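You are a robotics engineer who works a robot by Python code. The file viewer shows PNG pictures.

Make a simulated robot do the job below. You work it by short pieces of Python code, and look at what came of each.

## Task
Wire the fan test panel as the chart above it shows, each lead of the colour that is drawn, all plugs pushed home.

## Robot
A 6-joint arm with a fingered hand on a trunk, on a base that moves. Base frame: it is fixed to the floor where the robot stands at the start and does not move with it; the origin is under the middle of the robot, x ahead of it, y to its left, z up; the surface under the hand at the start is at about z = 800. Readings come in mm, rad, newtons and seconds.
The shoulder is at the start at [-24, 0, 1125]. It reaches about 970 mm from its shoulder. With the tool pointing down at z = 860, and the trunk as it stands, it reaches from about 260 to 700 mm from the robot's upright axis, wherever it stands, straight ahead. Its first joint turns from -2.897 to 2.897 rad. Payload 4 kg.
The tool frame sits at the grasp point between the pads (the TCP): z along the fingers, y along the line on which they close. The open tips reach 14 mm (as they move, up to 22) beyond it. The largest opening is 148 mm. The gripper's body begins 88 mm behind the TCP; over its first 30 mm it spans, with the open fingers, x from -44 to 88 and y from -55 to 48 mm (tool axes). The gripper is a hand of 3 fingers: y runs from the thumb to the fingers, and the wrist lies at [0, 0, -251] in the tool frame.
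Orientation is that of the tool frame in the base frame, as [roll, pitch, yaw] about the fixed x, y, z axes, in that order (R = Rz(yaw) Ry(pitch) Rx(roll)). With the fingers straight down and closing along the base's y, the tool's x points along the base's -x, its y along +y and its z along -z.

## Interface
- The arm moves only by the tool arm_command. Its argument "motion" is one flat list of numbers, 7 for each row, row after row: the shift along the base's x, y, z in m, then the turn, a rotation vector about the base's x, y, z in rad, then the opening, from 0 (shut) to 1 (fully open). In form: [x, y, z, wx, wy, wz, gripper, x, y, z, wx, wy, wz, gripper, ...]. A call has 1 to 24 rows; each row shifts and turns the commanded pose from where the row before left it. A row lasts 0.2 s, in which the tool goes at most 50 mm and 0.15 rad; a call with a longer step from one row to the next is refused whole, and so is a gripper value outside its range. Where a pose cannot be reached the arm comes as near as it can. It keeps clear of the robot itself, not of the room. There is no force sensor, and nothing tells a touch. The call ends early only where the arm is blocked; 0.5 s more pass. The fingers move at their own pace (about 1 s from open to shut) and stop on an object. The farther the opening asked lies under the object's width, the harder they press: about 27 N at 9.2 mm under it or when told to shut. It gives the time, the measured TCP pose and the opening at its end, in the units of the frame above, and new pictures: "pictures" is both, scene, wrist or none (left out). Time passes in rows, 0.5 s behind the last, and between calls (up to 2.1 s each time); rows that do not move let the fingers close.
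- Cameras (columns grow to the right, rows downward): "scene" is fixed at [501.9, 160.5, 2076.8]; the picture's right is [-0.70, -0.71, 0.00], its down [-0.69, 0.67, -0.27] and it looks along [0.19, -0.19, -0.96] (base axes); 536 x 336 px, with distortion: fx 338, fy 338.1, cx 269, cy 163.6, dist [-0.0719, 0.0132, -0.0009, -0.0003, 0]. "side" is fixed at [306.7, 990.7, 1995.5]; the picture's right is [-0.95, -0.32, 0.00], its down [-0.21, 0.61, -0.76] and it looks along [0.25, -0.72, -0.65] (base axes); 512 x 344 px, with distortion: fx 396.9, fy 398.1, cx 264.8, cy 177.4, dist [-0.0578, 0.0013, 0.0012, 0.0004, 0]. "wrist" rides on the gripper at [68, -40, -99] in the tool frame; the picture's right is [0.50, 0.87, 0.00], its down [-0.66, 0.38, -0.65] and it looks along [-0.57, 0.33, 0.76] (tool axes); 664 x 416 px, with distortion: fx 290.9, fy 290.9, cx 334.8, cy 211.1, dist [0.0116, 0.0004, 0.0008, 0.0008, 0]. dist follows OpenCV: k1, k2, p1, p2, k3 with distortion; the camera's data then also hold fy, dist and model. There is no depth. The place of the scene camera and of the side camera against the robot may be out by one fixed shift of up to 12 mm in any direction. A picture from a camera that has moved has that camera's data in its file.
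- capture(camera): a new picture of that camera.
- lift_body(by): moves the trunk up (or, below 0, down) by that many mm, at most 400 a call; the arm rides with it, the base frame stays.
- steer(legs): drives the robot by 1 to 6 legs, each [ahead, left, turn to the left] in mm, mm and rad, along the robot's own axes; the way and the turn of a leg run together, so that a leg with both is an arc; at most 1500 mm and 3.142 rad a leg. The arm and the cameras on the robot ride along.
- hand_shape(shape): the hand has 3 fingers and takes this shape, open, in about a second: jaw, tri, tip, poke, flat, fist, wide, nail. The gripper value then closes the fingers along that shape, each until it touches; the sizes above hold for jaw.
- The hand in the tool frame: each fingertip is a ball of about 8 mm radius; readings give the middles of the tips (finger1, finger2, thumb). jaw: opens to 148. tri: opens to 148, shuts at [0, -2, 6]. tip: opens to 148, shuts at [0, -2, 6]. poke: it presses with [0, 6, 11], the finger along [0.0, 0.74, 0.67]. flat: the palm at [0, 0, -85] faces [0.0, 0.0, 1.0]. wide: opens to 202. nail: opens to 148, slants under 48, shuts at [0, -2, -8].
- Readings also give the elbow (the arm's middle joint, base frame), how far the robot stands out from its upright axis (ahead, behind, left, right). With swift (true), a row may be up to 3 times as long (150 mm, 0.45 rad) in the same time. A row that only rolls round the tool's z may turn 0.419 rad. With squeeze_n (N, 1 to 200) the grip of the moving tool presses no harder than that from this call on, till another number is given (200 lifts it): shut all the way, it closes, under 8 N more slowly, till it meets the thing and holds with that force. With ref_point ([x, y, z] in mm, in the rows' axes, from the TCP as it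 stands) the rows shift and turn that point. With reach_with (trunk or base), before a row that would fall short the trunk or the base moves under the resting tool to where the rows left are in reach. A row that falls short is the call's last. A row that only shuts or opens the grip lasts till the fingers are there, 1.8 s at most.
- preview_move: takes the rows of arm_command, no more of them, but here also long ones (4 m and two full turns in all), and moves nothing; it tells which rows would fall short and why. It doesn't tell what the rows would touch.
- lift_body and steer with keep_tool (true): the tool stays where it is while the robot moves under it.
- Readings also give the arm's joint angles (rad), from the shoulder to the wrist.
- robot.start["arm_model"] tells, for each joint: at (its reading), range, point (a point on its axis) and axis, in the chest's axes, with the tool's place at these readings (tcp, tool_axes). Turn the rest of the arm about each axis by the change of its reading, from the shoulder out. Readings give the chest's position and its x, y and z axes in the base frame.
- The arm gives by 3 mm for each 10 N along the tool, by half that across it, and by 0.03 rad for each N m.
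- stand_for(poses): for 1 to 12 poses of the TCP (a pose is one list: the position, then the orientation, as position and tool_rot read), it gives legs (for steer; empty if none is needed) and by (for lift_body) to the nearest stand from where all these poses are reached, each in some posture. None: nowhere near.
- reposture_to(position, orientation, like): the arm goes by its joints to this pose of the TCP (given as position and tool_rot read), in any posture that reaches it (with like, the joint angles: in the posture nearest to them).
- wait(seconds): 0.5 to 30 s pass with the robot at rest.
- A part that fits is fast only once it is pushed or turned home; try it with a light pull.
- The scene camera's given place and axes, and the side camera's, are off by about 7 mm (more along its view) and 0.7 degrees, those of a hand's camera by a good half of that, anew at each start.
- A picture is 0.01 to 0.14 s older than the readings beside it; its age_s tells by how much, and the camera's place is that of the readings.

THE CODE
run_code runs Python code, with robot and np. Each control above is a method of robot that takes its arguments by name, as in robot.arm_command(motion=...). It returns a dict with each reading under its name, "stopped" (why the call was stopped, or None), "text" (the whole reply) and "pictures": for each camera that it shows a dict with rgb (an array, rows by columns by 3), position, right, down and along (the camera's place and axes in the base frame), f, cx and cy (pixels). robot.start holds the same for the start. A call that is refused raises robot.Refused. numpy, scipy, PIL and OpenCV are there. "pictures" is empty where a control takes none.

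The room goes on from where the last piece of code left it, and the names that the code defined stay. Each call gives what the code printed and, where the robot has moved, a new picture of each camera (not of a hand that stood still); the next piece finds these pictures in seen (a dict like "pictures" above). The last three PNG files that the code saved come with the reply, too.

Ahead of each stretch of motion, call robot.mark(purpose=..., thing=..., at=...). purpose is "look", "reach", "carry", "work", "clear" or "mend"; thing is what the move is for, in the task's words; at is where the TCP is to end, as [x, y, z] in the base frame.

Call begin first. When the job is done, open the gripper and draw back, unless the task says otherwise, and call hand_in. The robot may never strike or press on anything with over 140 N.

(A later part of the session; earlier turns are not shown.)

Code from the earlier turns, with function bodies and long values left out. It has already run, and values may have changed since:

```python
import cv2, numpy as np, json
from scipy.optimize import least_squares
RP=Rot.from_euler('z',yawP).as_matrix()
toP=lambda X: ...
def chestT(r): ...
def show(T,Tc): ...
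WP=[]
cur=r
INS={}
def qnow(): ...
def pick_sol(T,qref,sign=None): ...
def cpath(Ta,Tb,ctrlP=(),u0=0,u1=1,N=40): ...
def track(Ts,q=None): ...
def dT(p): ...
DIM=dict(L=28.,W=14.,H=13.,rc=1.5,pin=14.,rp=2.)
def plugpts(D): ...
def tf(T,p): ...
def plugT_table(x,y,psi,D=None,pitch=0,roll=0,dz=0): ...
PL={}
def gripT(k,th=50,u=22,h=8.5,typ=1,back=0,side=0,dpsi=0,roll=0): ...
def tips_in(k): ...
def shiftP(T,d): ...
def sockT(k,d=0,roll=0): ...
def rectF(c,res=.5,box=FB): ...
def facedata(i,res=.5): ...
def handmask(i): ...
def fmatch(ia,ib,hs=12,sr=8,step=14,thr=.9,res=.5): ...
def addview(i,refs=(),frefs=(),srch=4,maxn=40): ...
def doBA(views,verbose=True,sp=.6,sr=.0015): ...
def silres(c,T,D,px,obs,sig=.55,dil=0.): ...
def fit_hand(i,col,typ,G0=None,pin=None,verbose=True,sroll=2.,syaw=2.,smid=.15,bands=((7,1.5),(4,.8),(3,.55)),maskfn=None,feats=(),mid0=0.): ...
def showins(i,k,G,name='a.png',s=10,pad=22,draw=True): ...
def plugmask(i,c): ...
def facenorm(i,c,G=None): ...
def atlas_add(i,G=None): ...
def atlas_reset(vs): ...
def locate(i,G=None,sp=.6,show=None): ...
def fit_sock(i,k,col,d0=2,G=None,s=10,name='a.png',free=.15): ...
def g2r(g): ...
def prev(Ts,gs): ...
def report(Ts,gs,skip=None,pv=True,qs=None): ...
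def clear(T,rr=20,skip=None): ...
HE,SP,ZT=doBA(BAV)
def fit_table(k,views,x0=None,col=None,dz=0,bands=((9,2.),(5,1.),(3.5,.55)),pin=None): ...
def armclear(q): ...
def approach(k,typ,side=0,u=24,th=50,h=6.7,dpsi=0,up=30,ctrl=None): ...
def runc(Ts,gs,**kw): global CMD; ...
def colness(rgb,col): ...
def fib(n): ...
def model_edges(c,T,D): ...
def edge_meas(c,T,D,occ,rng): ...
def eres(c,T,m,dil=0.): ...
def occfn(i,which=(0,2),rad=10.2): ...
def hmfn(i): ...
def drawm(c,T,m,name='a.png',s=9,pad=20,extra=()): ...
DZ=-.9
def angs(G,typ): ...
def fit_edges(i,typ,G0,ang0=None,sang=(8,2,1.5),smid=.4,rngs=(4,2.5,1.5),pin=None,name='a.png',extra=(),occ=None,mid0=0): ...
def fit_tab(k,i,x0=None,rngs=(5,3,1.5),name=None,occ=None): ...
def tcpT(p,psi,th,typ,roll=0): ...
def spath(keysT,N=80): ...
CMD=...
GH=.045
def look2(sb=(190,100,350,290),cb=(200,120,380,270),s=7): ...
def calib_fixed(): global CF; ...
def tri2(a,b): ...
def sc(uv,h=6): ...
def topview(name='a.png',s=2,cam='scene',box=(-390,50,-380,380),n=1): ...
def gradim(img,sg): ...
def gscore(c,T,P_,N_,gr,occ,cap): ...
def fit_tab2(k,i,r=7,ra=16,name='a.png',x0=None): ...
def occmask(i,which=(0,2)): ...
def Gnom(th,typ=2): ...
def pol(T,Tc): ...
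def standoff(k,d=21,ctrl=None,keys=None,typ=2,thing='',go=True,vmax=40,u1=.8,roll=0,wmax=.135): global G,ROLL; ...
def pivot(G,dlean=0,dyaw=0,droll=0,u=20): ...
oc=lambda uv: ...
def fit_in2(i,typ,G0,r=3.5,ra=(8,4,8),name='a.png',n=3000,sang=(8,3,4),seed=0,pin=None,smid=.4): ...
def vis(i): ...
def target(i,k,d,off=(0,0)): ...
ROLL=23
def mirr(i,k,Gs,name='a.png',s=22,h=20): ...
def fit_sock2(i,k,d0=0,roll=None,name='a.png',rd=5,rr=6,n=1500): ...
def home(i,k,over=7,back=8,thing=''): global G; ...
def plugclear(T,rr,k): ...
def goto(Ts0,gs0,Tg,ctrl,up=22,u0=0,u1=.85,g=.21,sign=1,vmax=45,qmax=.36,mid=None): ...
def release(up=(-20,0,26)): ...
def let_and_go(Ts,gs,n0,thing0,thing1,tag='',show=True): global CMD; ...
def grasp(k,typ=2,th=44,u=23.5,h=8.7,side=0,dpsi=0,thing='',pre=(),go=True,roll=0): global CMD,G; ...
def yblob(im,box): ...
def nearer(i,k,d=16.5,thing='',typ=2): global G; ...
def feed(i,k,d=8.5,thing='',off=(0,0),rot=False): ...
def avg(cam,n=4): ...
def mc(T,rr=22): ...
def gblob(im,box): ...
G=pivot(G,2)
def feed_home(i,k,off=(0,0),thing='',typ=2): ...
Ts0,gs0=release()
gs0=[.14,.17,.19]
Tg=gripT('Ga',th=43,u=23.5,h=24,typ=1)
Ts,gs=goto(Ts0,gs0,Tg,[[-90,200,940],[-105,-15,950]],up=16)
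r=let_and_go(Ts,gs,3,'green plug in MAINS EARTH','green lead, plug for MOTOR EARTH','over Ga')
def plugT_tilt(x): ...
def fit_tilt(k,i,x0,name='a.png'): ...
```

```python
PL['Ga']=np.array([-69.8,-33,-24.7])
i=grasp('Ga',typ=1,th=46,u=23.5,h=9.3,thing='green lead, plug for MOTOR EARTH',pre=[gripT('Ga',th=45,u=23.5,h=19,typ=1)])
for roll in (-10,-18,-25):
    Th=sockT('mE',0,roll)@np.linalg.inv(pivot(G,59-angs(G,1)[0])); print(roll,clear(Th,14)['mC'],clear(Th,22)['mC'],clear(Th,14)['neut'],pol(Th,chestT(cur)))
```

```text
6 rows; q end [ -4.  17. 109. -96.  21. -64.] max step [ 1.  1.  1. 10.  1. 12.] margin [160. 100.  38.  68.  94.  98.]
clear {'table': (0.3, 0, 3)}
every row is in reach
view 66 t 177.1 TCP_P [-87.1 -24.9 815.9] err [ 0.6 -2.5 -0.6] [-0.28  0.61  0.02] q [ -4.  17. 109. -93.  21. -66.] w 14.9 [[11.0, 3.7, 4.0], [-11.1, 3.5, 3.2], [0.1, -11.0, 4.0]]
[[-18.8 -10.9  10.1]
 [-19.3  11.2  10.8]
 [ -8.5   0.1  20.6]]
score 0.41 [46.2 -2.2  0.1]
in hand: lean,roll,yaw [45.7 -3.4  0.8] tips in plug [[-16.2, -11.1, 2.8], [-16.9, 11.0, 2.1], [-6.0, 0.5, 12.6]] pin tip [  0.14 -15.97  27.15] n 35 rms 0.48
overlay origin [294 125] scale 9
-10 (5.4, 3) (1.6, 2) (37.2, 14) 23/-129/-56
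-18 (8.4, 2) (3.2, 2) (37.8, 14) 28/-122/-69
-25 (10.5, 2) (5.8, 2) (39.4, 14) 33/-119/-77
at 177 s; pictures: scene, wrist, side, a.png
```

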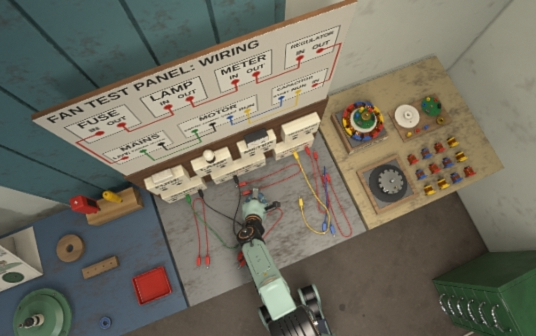

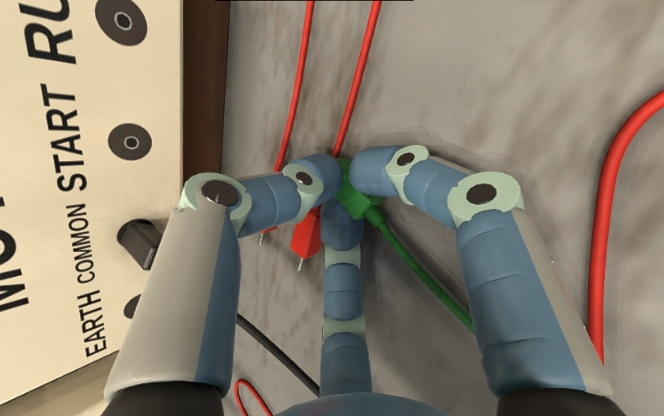

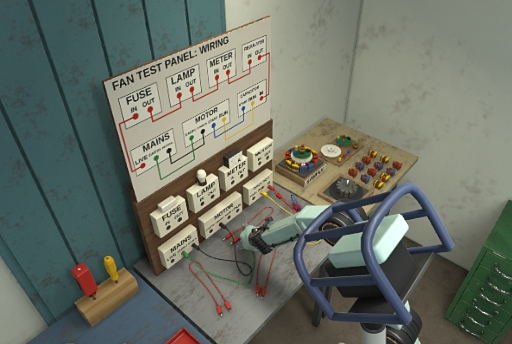

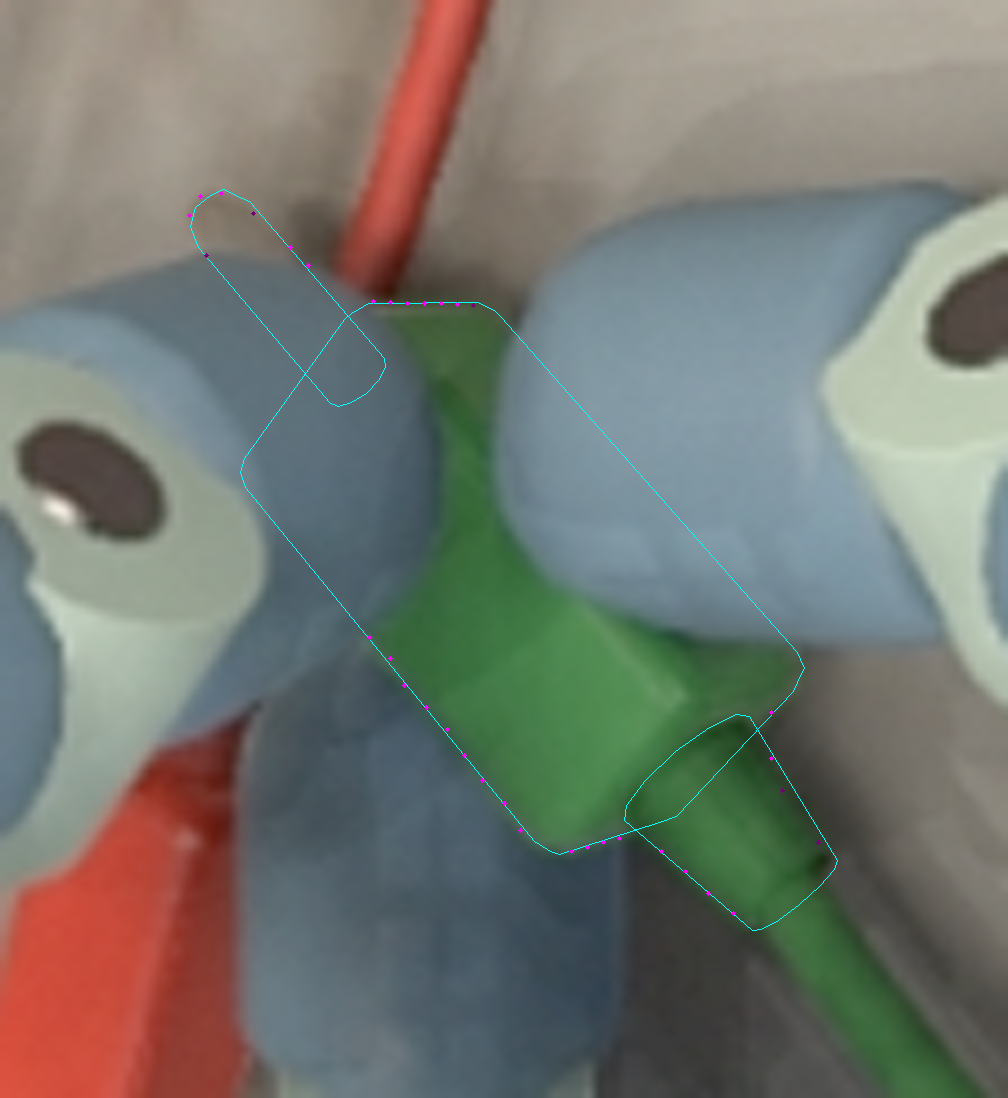

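```python
G=pivot(G,6,u=16.5)
keys=[shiftP(CMD,[-6,0,40]),tcpT([-105,20,925],-12,47,1,-10),tcpT([-80,68,900],-2,51,1,-17)]
i=standoff('mE',d=24,keys=keys,typ=1,thing='green lead to MOTOR EARTH',roll=-18,vmax=35); topview('c.png')
```

```text
at home {'table': (51.6, 12), 'low': (-2.4, 20), 'up': (56.1, 34), 'board': (33.6, 20), 'right': (426.1, 4), 'cI': (283.7, 4), 'mC': (9.2, 2), 'cR': (236.1, 4), 'neut': (35.9, 14), 'earth': (80.3, 14)} 25/-96/-95
10 rows; q end [ -14.   18.  103. -100.   26.  -90.] max step [ 2.  5.  3. 13.  2. 13.] margin [150.  90.  37.  62.  88.  67.]
clear {'table': (20.2, 0, 0), 'low': (21.6, 20, 9), 'mC': (18.3, 1, 9)}
every row is in reach
view 67 t 179.4 TCP_P [-41.8  73.9 876.5] err [-0.4 -0.8  1.3] [-0.14  0.05 -0.15] q [ -14.   17.  103. -100.   26.  -90.] w 15.0 [[11.0, 3.7, 4.0], [-10.7, 5.0, 3.0], [-0.4, -9.3, 4.6]]
score 0.44 [45.3 -4.2  0.3]
in hand: lean,roll,yaw [43.7 -4.4  0.7] tips in plug [[-15.8, -10.8, 2.2], [-17.7, 10.8, 0.4], [-6.2, 1.4, 9.9]] pin tip [  0.45 -16.97  25.73] n 36 rms 0.70
overlay origin [293 125] scale 9
locate: nudge [ 0.37 -0.46  0.78] pts 3377 rms 0.104
overlay origin [274 102] scale 10
plug face vs socket [-24.59  -0.7    4.94] pin tip [-10.72  -0.09   6.73] roll,pitch,yaw [-17.3  -7.4   2.5]
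at 179 s; pictures: scene, wrist, side, b.png, a.png, c.png
```

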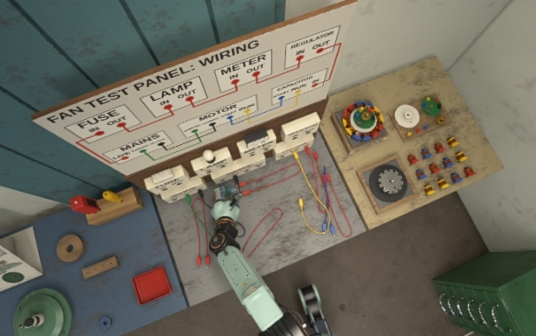

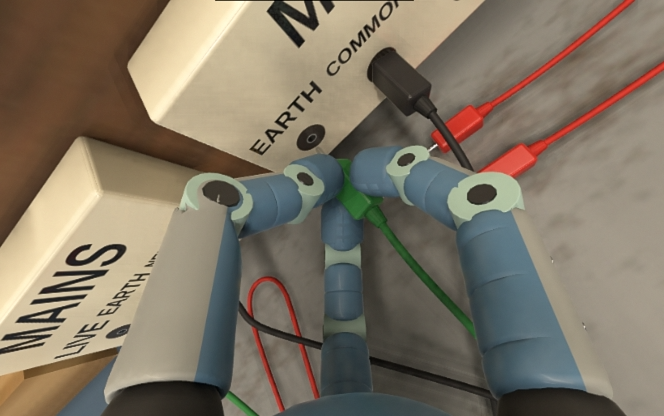

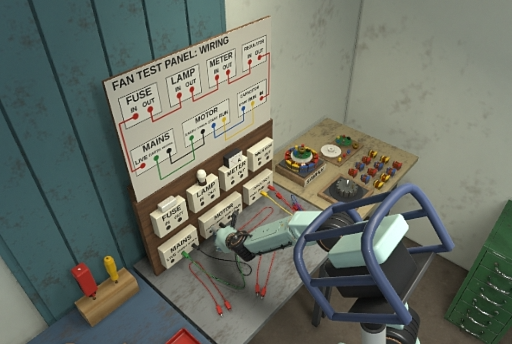

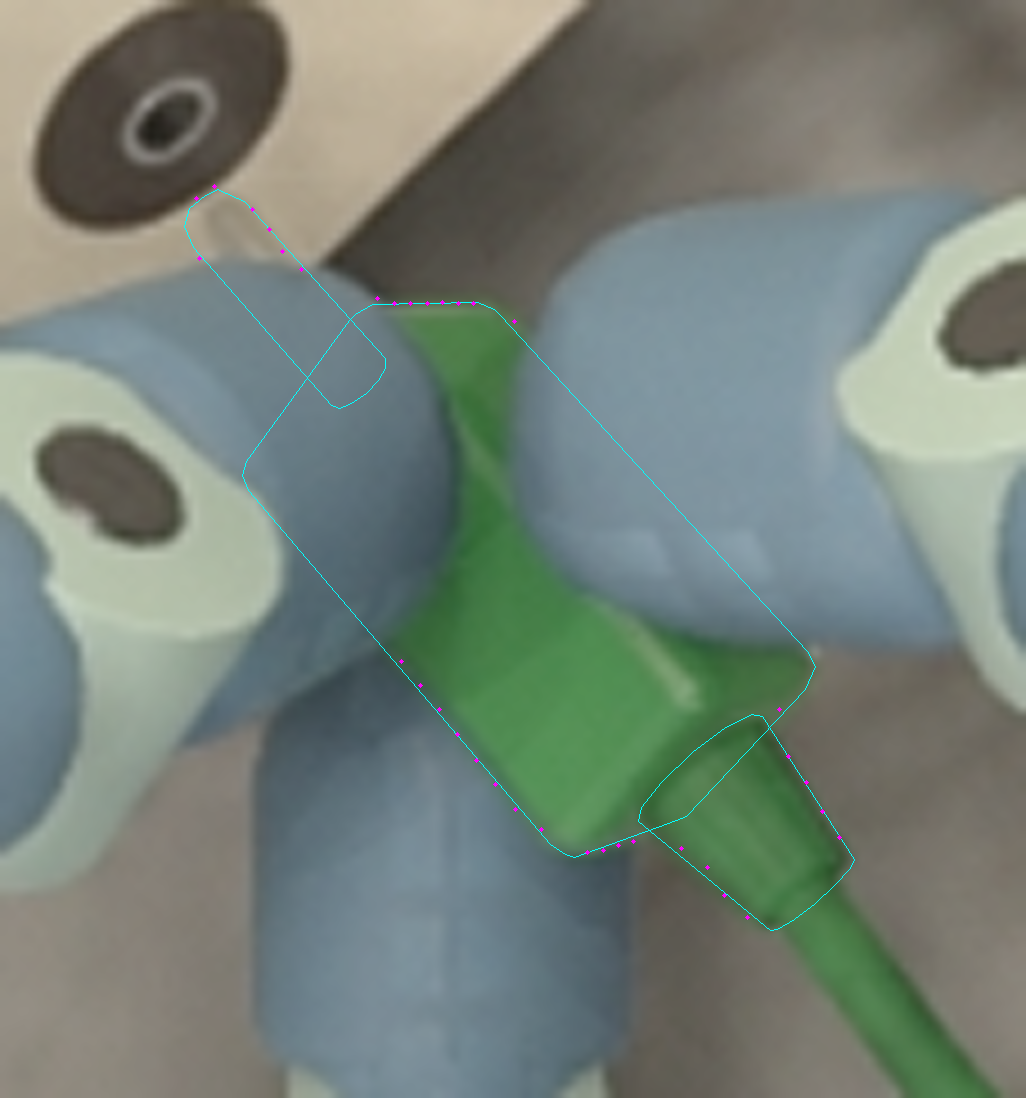

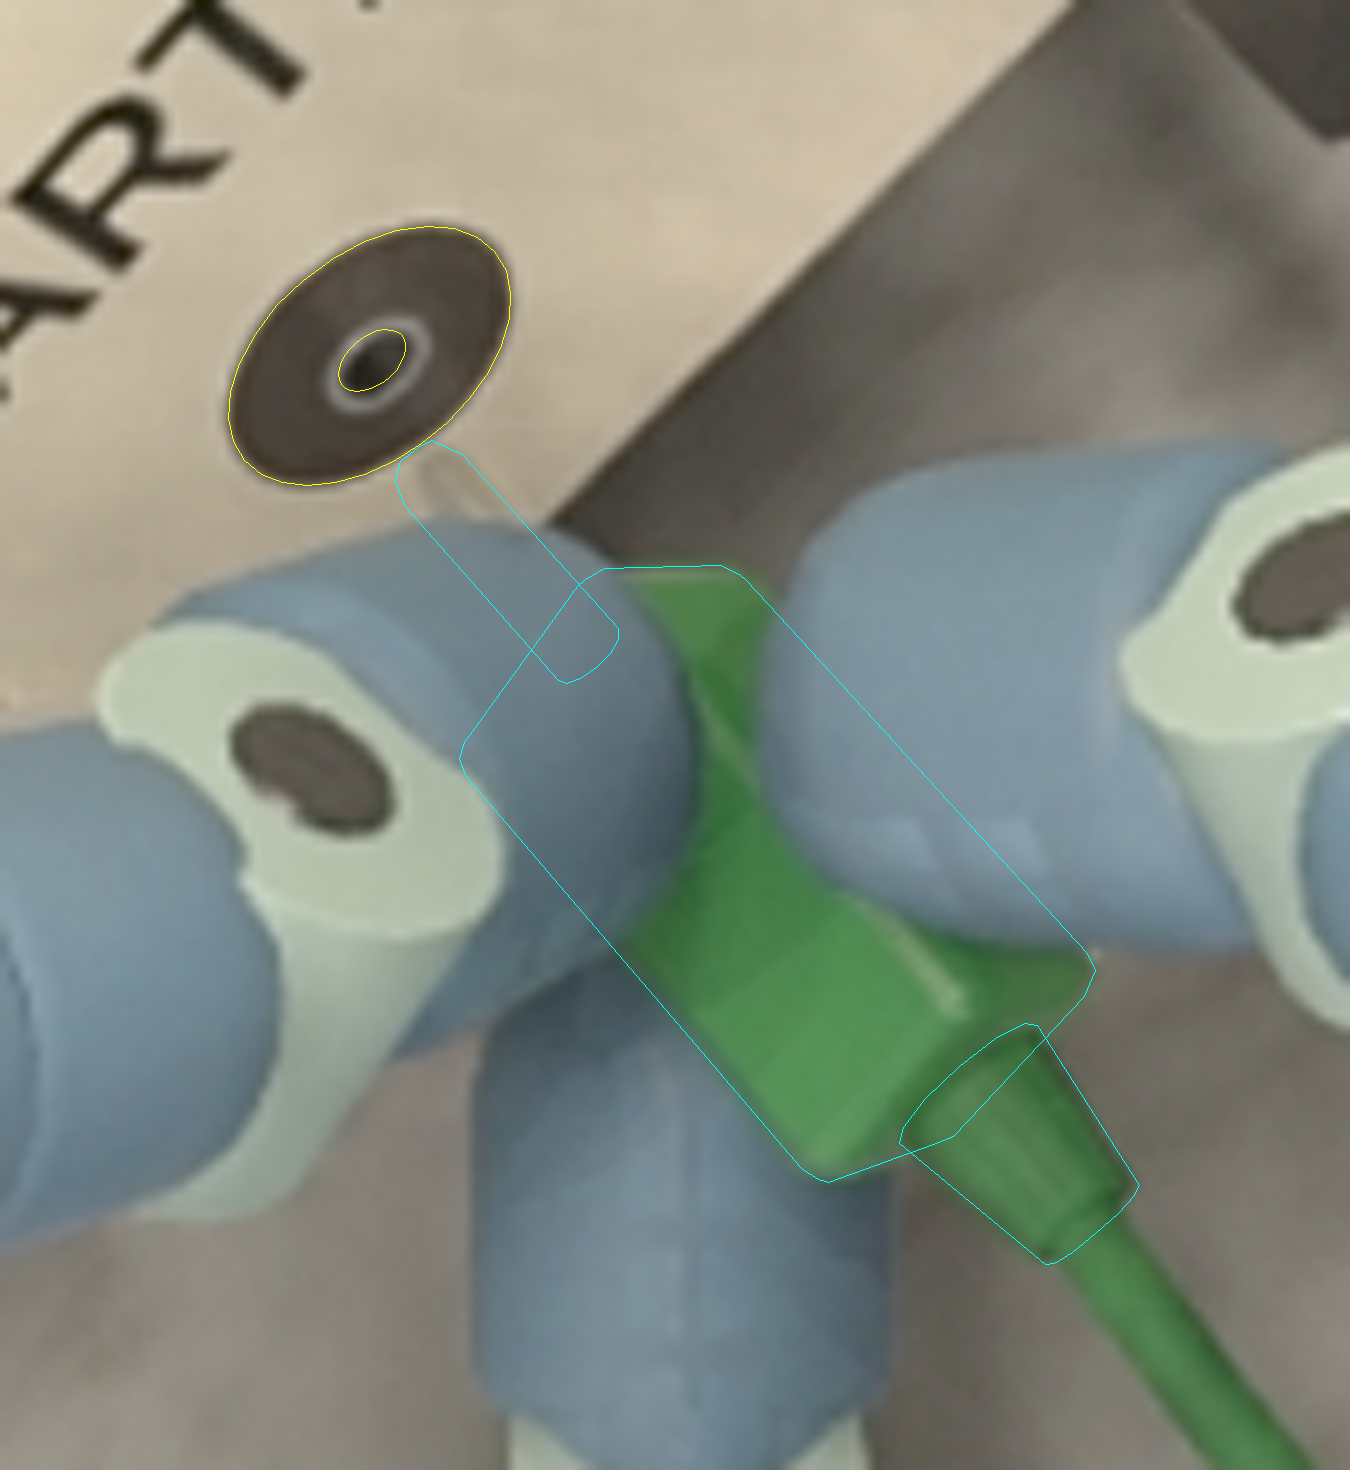

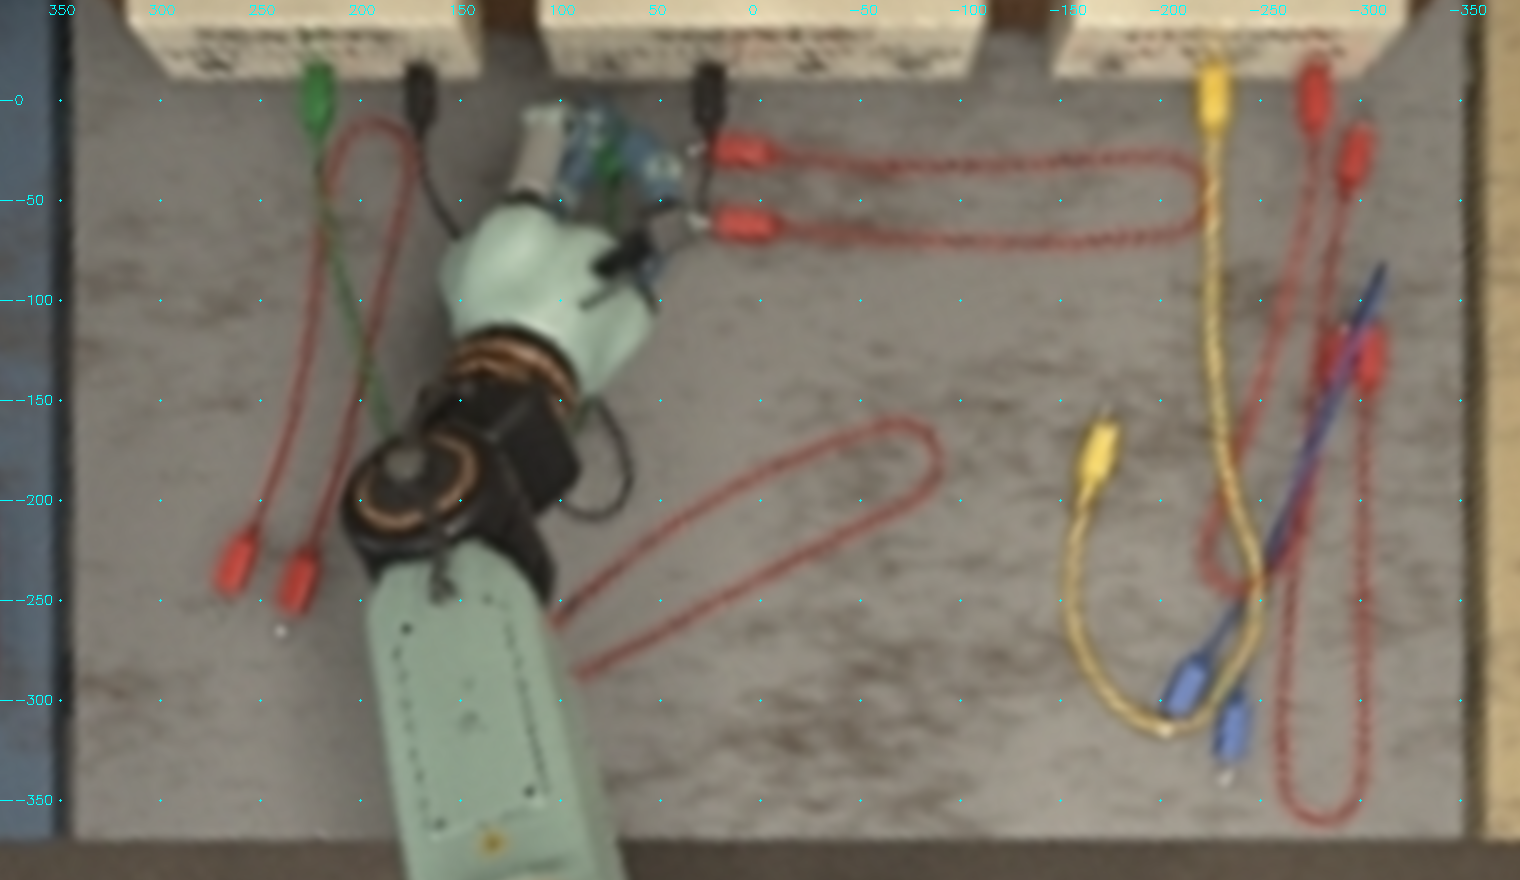

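```python
Gg=pivot(G,15,0,4,u=16.5)@dT([4,0,0,0,0,0]); GOOD={1:fit_in2(61,1,Gg,r=4,ra=(6,4,5),name=None)}
GOOD[2]=fit_in2(42,2,pivot(Gnom(57),0),r=5,ra=(6,4,5),name=None)
G0_=G.copy(); i=nearer(67,'mE',thing='green lead to MOTOR EARTH',typ=1)
E=np.linalg.inv(sockT('mE'))@vis(i)@G0_; print('with the earlier fit',np.round(tf(E,[14,0,0]),2))
for d in (8,7,6): print(d,clear(sockT('mE',d,ROLL)@np.linalg.inv(G),11)['low'])
```

```text
score 0.42 [58.4 -5.4  0.3]
in hand: lean,roll,yaw [58.9  1.   0.3] tips in plug [[-20.3, -11.6, 1.8], [-20.5, 10.7, 4.0], [-14.9, -0.5, 14.1]] pin tip [  0.13 -11.99  33.62] n 27 rms 0.62
score 0.47 [58.7 -1.1  0.6]
in hand: lean,roll,yaw [57.6 -1.3 -0.4] tips in plug [[-19.3, 1.9, 13.8], [-18.5, -11.6, 4.1], [-19.9, 11.8, 3.8]] pin tip [ 6.86  4.25 34.7 ] n 28 rms 0.54
3 rows; q end [ -15.   20.   94.  -72.   29. -118.] max step [ 0.  1.  3. 10.  2. 10.] margin [149.  98.  47.  74.  86.  54.]
clear {'low': (9.4, 22, 2), 'mC': (14.9, 2, 2)}
every row is in reach
view 68 t 180.4 TCP_P [-32.7  76.1 873.5] err [ 0.  -0.1  1.1] [-0.25  0.17 -0.2 ] q [ -15.   20.   94.  -72.   30. -118.] w 15.0 [[11.0, 3.7, 4.0], [-10.7, 5.0, 3.0], [-0.4, -9.3, 4.6]]
locate: nudge [ 0.42 -0.31  0.4 ] pts 2847 rms 0.108
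score 0.49 [44.6 -4.   0.6]
in hand: lean,roll,yaw [45.  -4.1  0.2] tips in plug [[-15.6, -10.7, 2.2], [-17.3, 10.9, 0.4], [-6.1, 1.4, 10.1]] pin tip [  0.32 -16.24  26.  ] n 35 rms 0.55
overlay origin [284 114] scale 9
plug face vs socket [-16.58   0.69  -0.93] pin tip [-2.59  0.66 -1.28] roll,pitch,yaw [-18.4   1.4  -0.2]
with the earlier fit [-2.25  0.8  -0.58]
8 (2.5, 22)
7 (1.5, 22)
6 (0.5, 22)
at 180 s; pictures: scene, wrist, side, a.png, b.png
```

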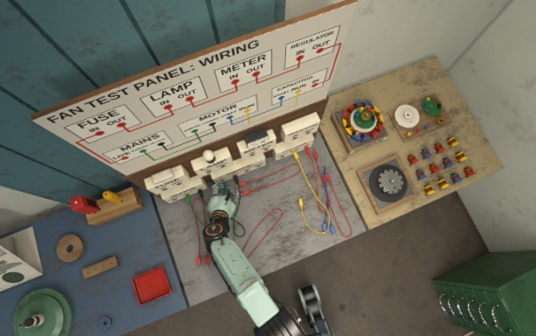

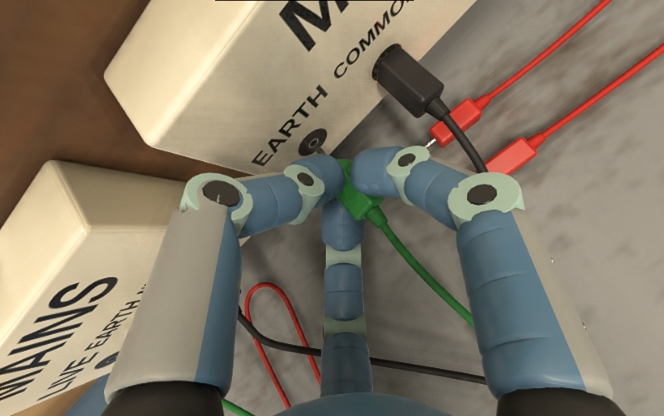

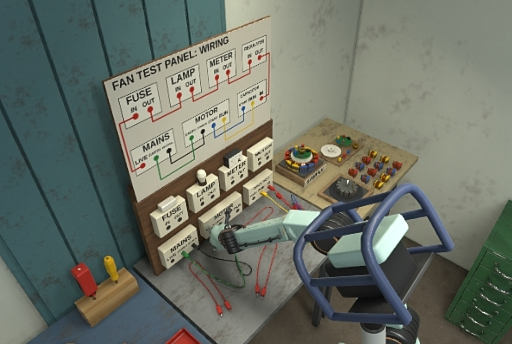

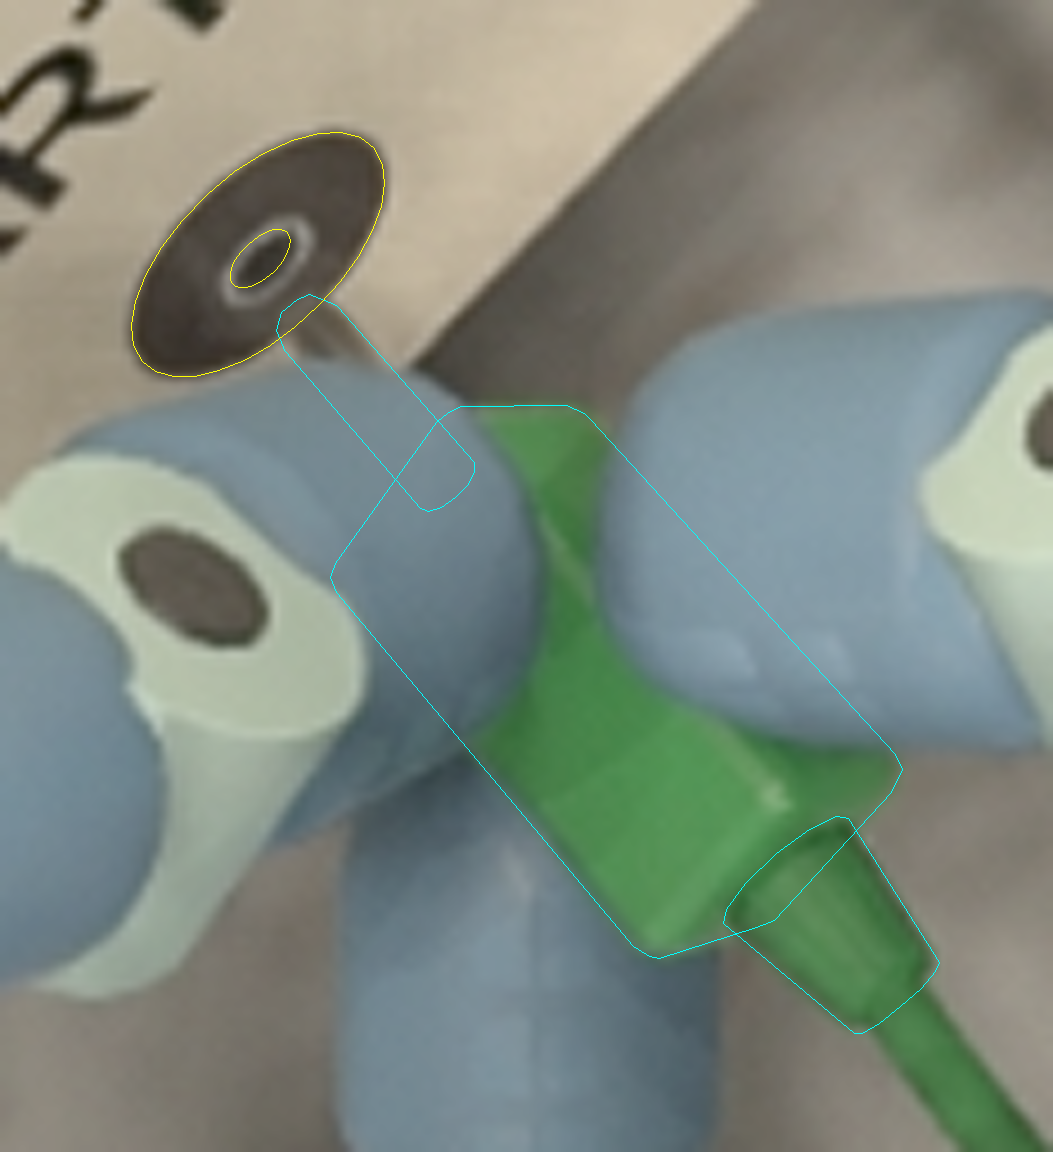

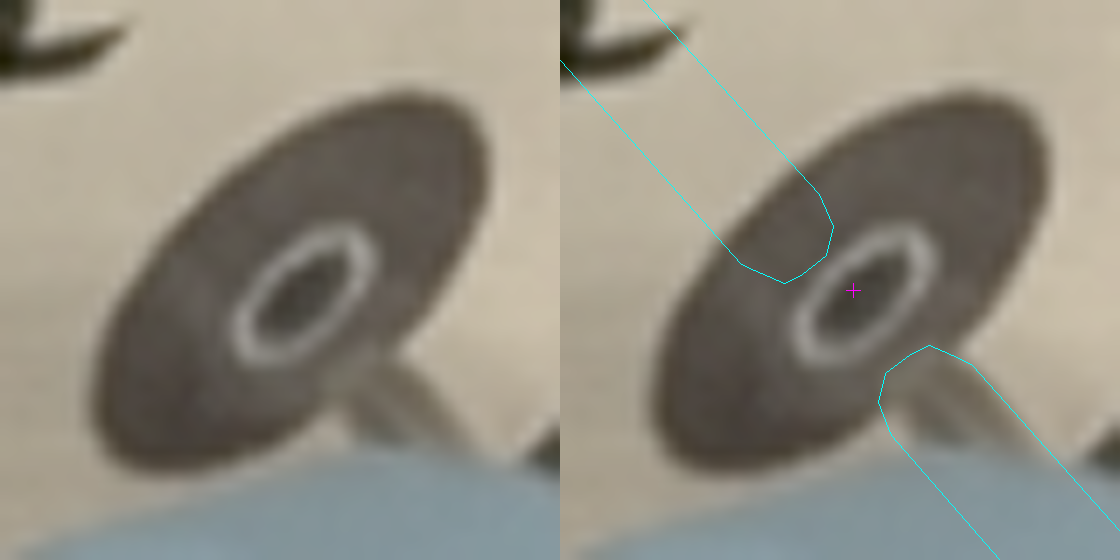

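```python
i=feed(68,'mE',d=4.2,thing='green lead into MOTOR EARTH',off=(0,-.25)); Ts_=fit_sock2(i,'mE',d0=7,rd=3,name='b.png')
```

```text
4 rows; q end [ -14.   22.   91.  -70.   29. -121.] max step [0. 1. 2. 1. 0. 2.] margin [150.  96.  53.  92.  86.  51.]
clear {'low': (-2.9, 22, 3), 'board': (33.1, 22, 3), 'mC': (11.0, 2, 3), 'neut': (34.9, 14, 3)}
every row is in reach
view 69 t 181.5 TCP_P [-22.6  75.  874.6] err [-2.3 -0.6  1.3] [-0.23 -0.02 -0.23] q [ -14.   21.   92.  -70.   30. -121.] w 14.6 [[11.1, 5.5, 4.2], [-10.8, 5.6, 4.2], [0.5, -8.9, 2.9]]
locate: nudge [ 0.69 -0.25  1.04] pts 2321 rms 0.108
overlay origin [297 131] scale 9
plug face vs socket [-6.19 -0.37  0.86] pin tip [ 7.8  -0.41  0.55] roll,pitch,yaw [-18.4   1.3  -0.2]
plug in mE gap 7.11 off -0.41 -0.14 roll -19.2 pitch -0.6 yaw 0.6 n 28 rms 0.65
overlay origin [295 127] scale 9
at 182 s; pictures: scene, wrist, side, a.png, b.png
```

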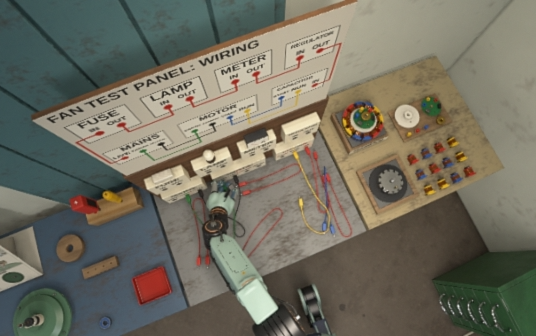

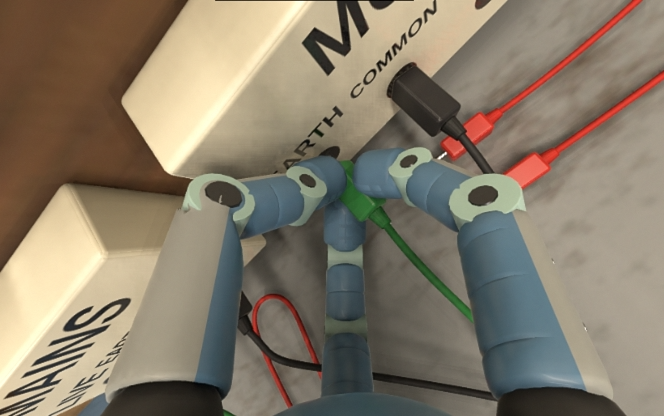

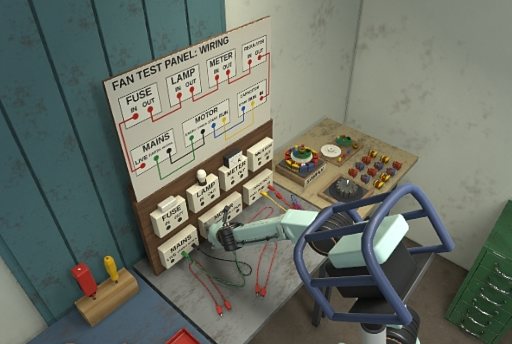

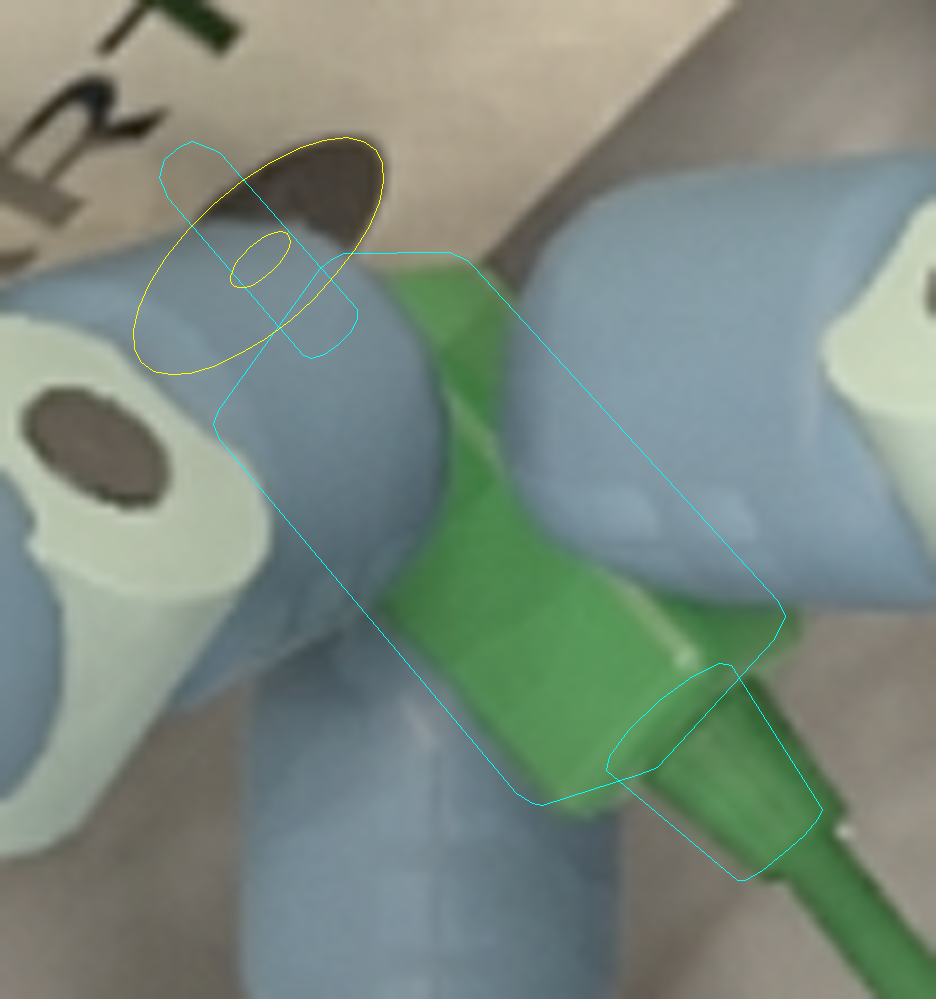

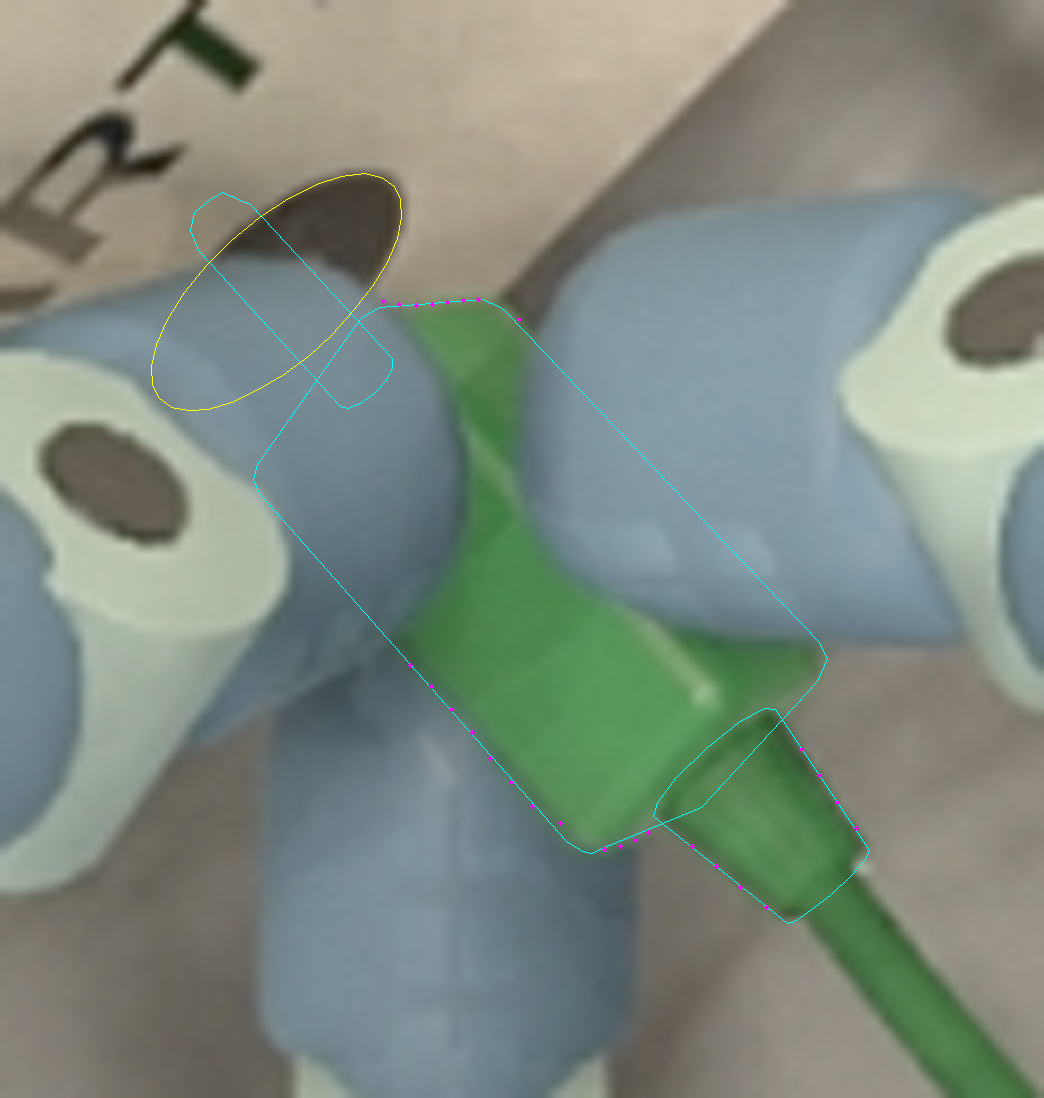

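```python
Tn=shiftP(sockT('mE',8,-19)@np.linalg.inv(GOOD[1]),[-.4,.4,-1.5])
Ta=shiftP(CMD,[-3,0,0]); Tb=shiftP(CMD,[-5,0,0])
mid=cpath(Tb,Tn,N=4)
Ts=[Ta,Tb]+mid[1:]+[Tn,Tn,Tn]; gs=[GH,.15,.18,.18,.18,GH,GH,GH]
if report(Ts,gs):
    robot.mark(purpose='mend',thing='green plug in MOTOR EARTH: grip farther back',at=Tn[:3,3].tolist())
    i=runc(Ts,gs,tag='mE regrip'); locate(i,G); Tp=fit_sock2(i,'mE',d0=7,rd=3); G=np.linalg.inv(vis(i))@Tp
    print(np.round(angs(G,1),1),np.round(tf(np.linalg.inv(G),cur['fingertips']),1).tolist(),clear(sockT('mE',0,ROLL)@np.linalg.inv(G),11)['low'])
```

```text
8 rows; q end [ -12.   19.  105. -127.   26.  -62.] max step [ 1.  1.  5. 20.  4. 21.] margin [150.  97.  42.  37.  86.  52.]
clear {'low': (0.1, 22, 0), 'board': (36.1, 22, 0), 'mC': (8.8, 2, 4), 'neut': (36.8, 14, 0)}
every row is in reach
view 70 t 184.4 TCP_P [-29.3  73.  872.7] err [ 0.1 -1.8 -0.8] [-0.15  0.13 -0.21] q [ -12.   19.  106. -127.   26.  -62.] w 14.2 [[12.2, 5.0, 4.9], [-12.6, 4.6, 5.4], [-0.8, -11.8, 4.1]]
locate: nudge [ 0.19 -0.03  1.31] pts 2416 rms 0.111
plug in mE gap 6.32 off -0.15 -0.10 roll -14.4 pitch -1.2 yaw 0.3 n 27 rms 0.79
overlay origin [296 121] scale 9
[57.5 -3.8 -0.1] [[-21.2, -13.1, 0.3], [-20.6, 11.6, -1.3], [-12.9, 0.8, 14.0]] (5.5, 20)
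at 184 s; pictures: scene, wrist, side, a.png
```

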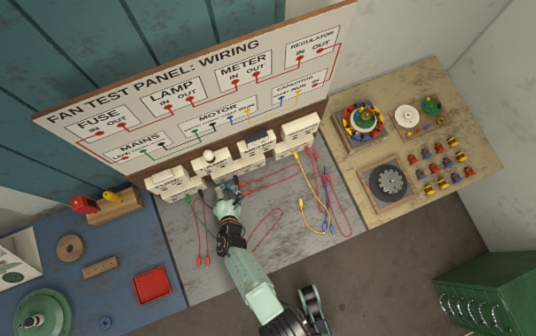

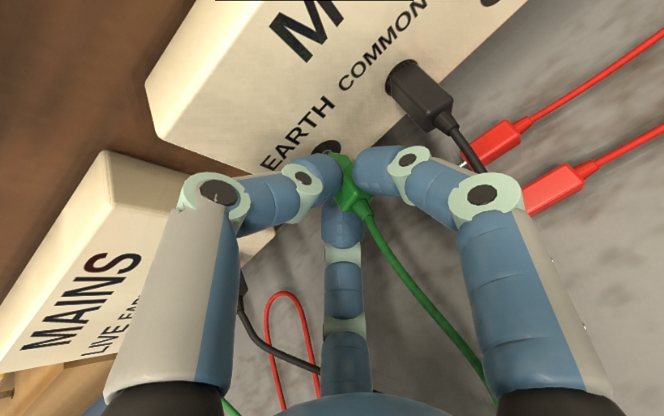

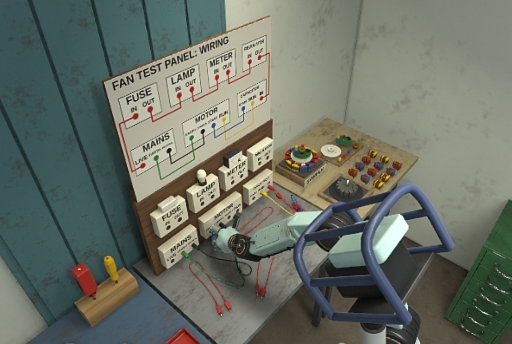

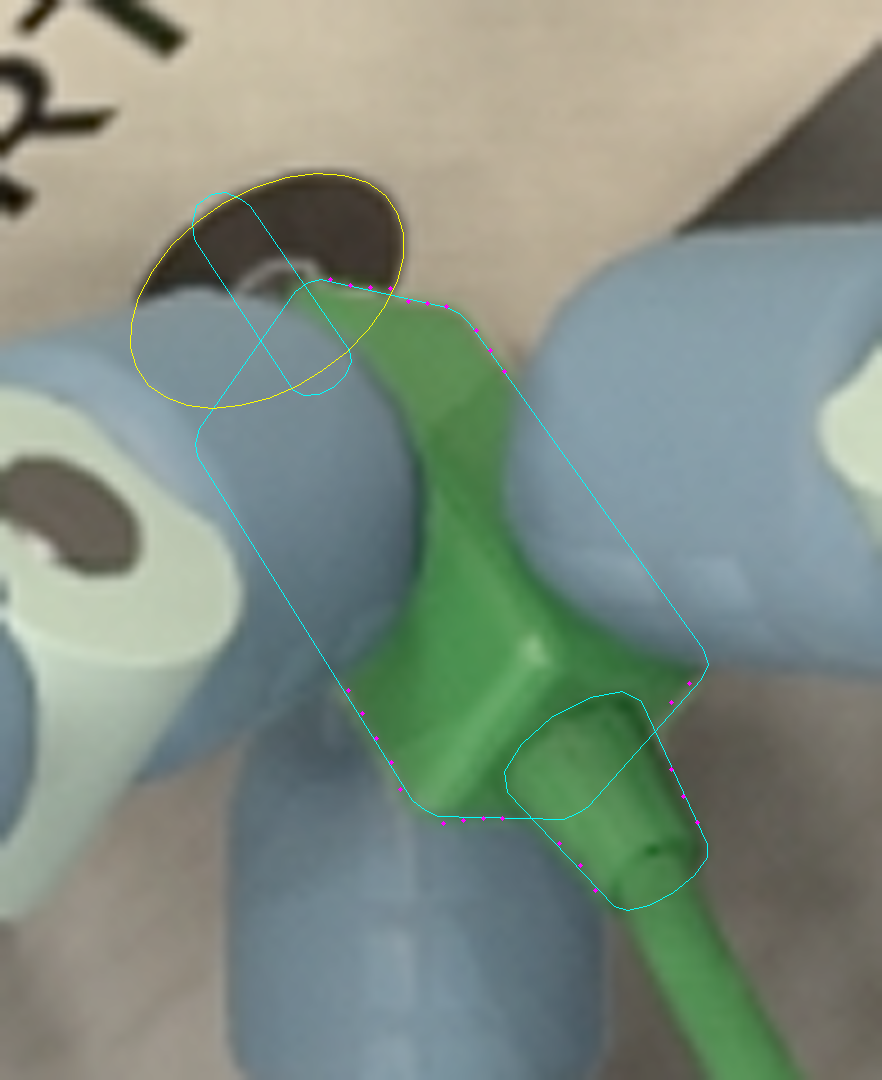

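```python
ROLL=-16
i=home(70,'mE',over=7,back=8,thing='push the green plug home in MOTOR EARTH, light pull')
```

```text
7 rows; q end [ -12.   19.  104. -126.   26.  -63.] max step [0. 1. 1. 1. 0. 1.] margin [152.  98.  42.  38.  89. 108.]
clear {'low': (-2.5, 20, 2), 'board': (33.5, 20, 2), 'mC': (4.5, 3, 2), 'neut': (36.3, 14, 2)}
every row is in reach
view 71 t 186.3 TCP_P [-22.7  73.  873.2] err [ 1.4 -1.8 -0.2] [-0.18  0.02 -0.17] q [ -12.   19.  104. -126.   26.  -63.] w 13.1 [[11.0, 5.6, 5.6], [-12.6, 4.6, 5.4], [0.3, -10.3, 3.3]]
locate: nudge [0.56 0.32 0.94] pts 2256 rms 0.111
by the hand [0.7 0.2 0.2]
plug in mE gap -0.02 off -0.03 0.07 roll -19.0 pitch -1.0 yaw -0.0 n 24 rms 0.64
overlay origin [298 122] scale 9
at 186 s; pictures: scene, wrist, side, a.png
```

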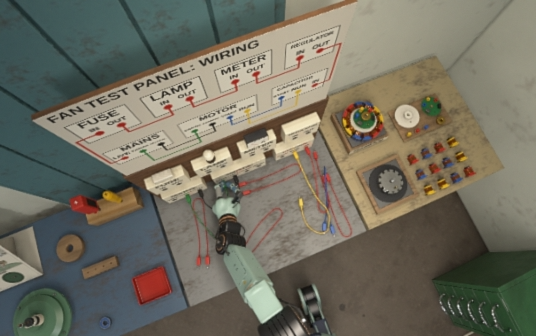

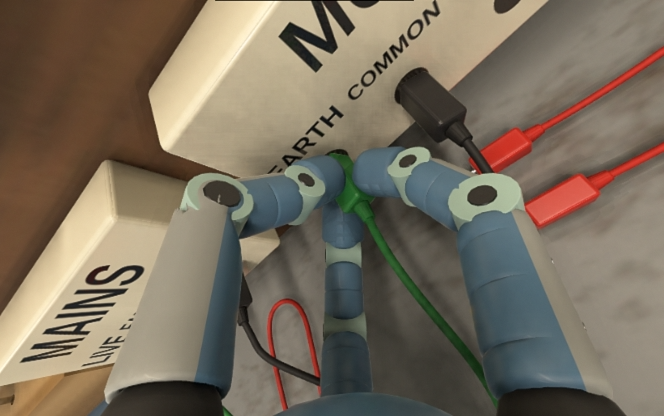

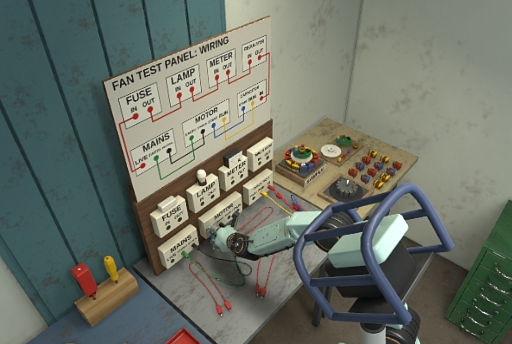

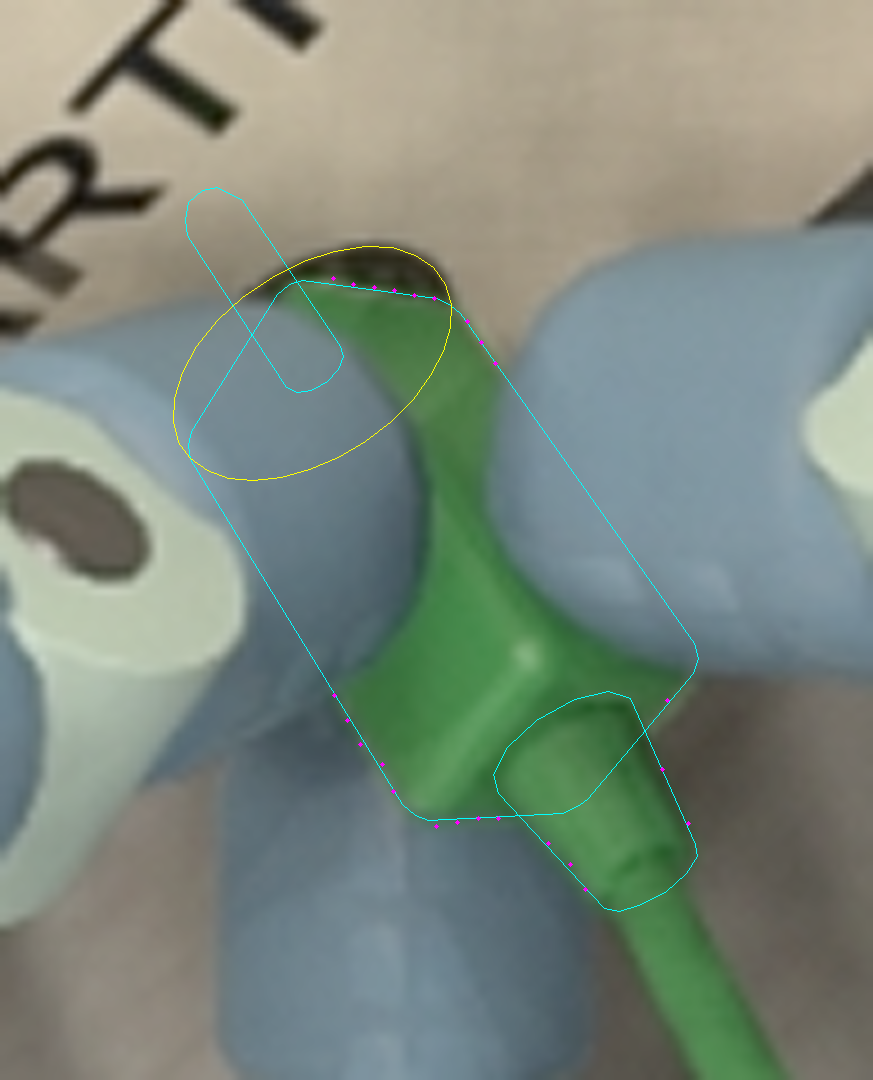

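```python
INS['mE']='G'
PL['R5a']=np.array([-245.5,266.5,159.])
Tc=chestT(cur)
for dp in (-8,-14):
    for sd in (0,3,5):
        T=gripT('R5b',th=43,u=23.5,h=7,typ=2,dpsi=dp,side=sd); print(dp,sd,plugclear(T,23,'R5a'),plugclear(T,23,'R5b'),mc(T),pol(T,Tc),armclear(pick_sol(T,qnow(),1)))
Ts0,gs0=release(); gs0=[.14,.17,.19]
Tg=gripT('R5b',th=42,u=23.5,h=24,typ=2,dpsi=-12,side=3)
Ts,gs=goto(Ts0,gs0,Tg,[[-120,90,960],[-235,215,930]],up=16,u1=.95)
report(Ts,gs); print([armclear(q)[0] for q in track(Ts)[::3]])
```

```text
-8 0 (-1.1, 11) (5.2, 10) ('up', (25.5, 33)) 99/24/-83 ({1: 34.3, -1: 32.8}, array([-0.02,  0.91,  0.41]))
-8 3 (1.7, 11) (2.2, 10) ('up', (26.6, 33)) 99/24/-83 ({1: 35.1, -1: 34.0}, array([-0.01,  0.91,  0.41]))
-8 5 (3.6, 11) (0.2, 10) ('up', (27.2, 33)) 99/24/-84 ({1: 35.6, -1: 34.8}, array([-0.01,  0.91,  0.41]))
-14 0 (1.1, 11) (4.9, 10) ('up', (34.5, 33)) 95/27/-80 ({1: 40.8, -1: 44.3}, array([0.04, 0.9 , 0.44]))
-14 3 (3.8, 11) (1.9, 10) ('up', (35.5, 33)) 95/27/-80 ({1: 41.6, -1: 45.5}, array([0.04, 0.9 , 0.43]))
-14 5 (5.6, 11) (-0.0, 10) ('up', (36.2, 33)) 95/27/-81 ({1: 42.1, -1: 46.3}, array([0.05, 0.9 , 0.43]))
26 rows; q end [-11.  37.  65.  25.  97. -80.] max step [3. 4. 4. 9. 5. 5.] margin [133.  81.  36.  37.  17.  92.]
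clear {'table': (18.7, 10, 25), 'low': (5.5, 20, 0), 'up': (35.3, 33, 23), 'mC': (7.9, 2, 0), 'mE': (-3.5, 0, 0)}
every row is in reach
[{1: 118.6, -1: 148.7}, {1: 150.1, -1: 183.9}, {1: 180.5, -1: 218.6}, {1: 221.9, -1: 207.6}, {1: 207.9, -1: 177.3}, {1: 163.7, -1: 138.6}, {1: 113.2, -1: 94.0}, {1: 66.8, -1: 57.6}, {1: 43.3, -1: 43.3}]
at 186 s; pictures: scene, wrist, side
```

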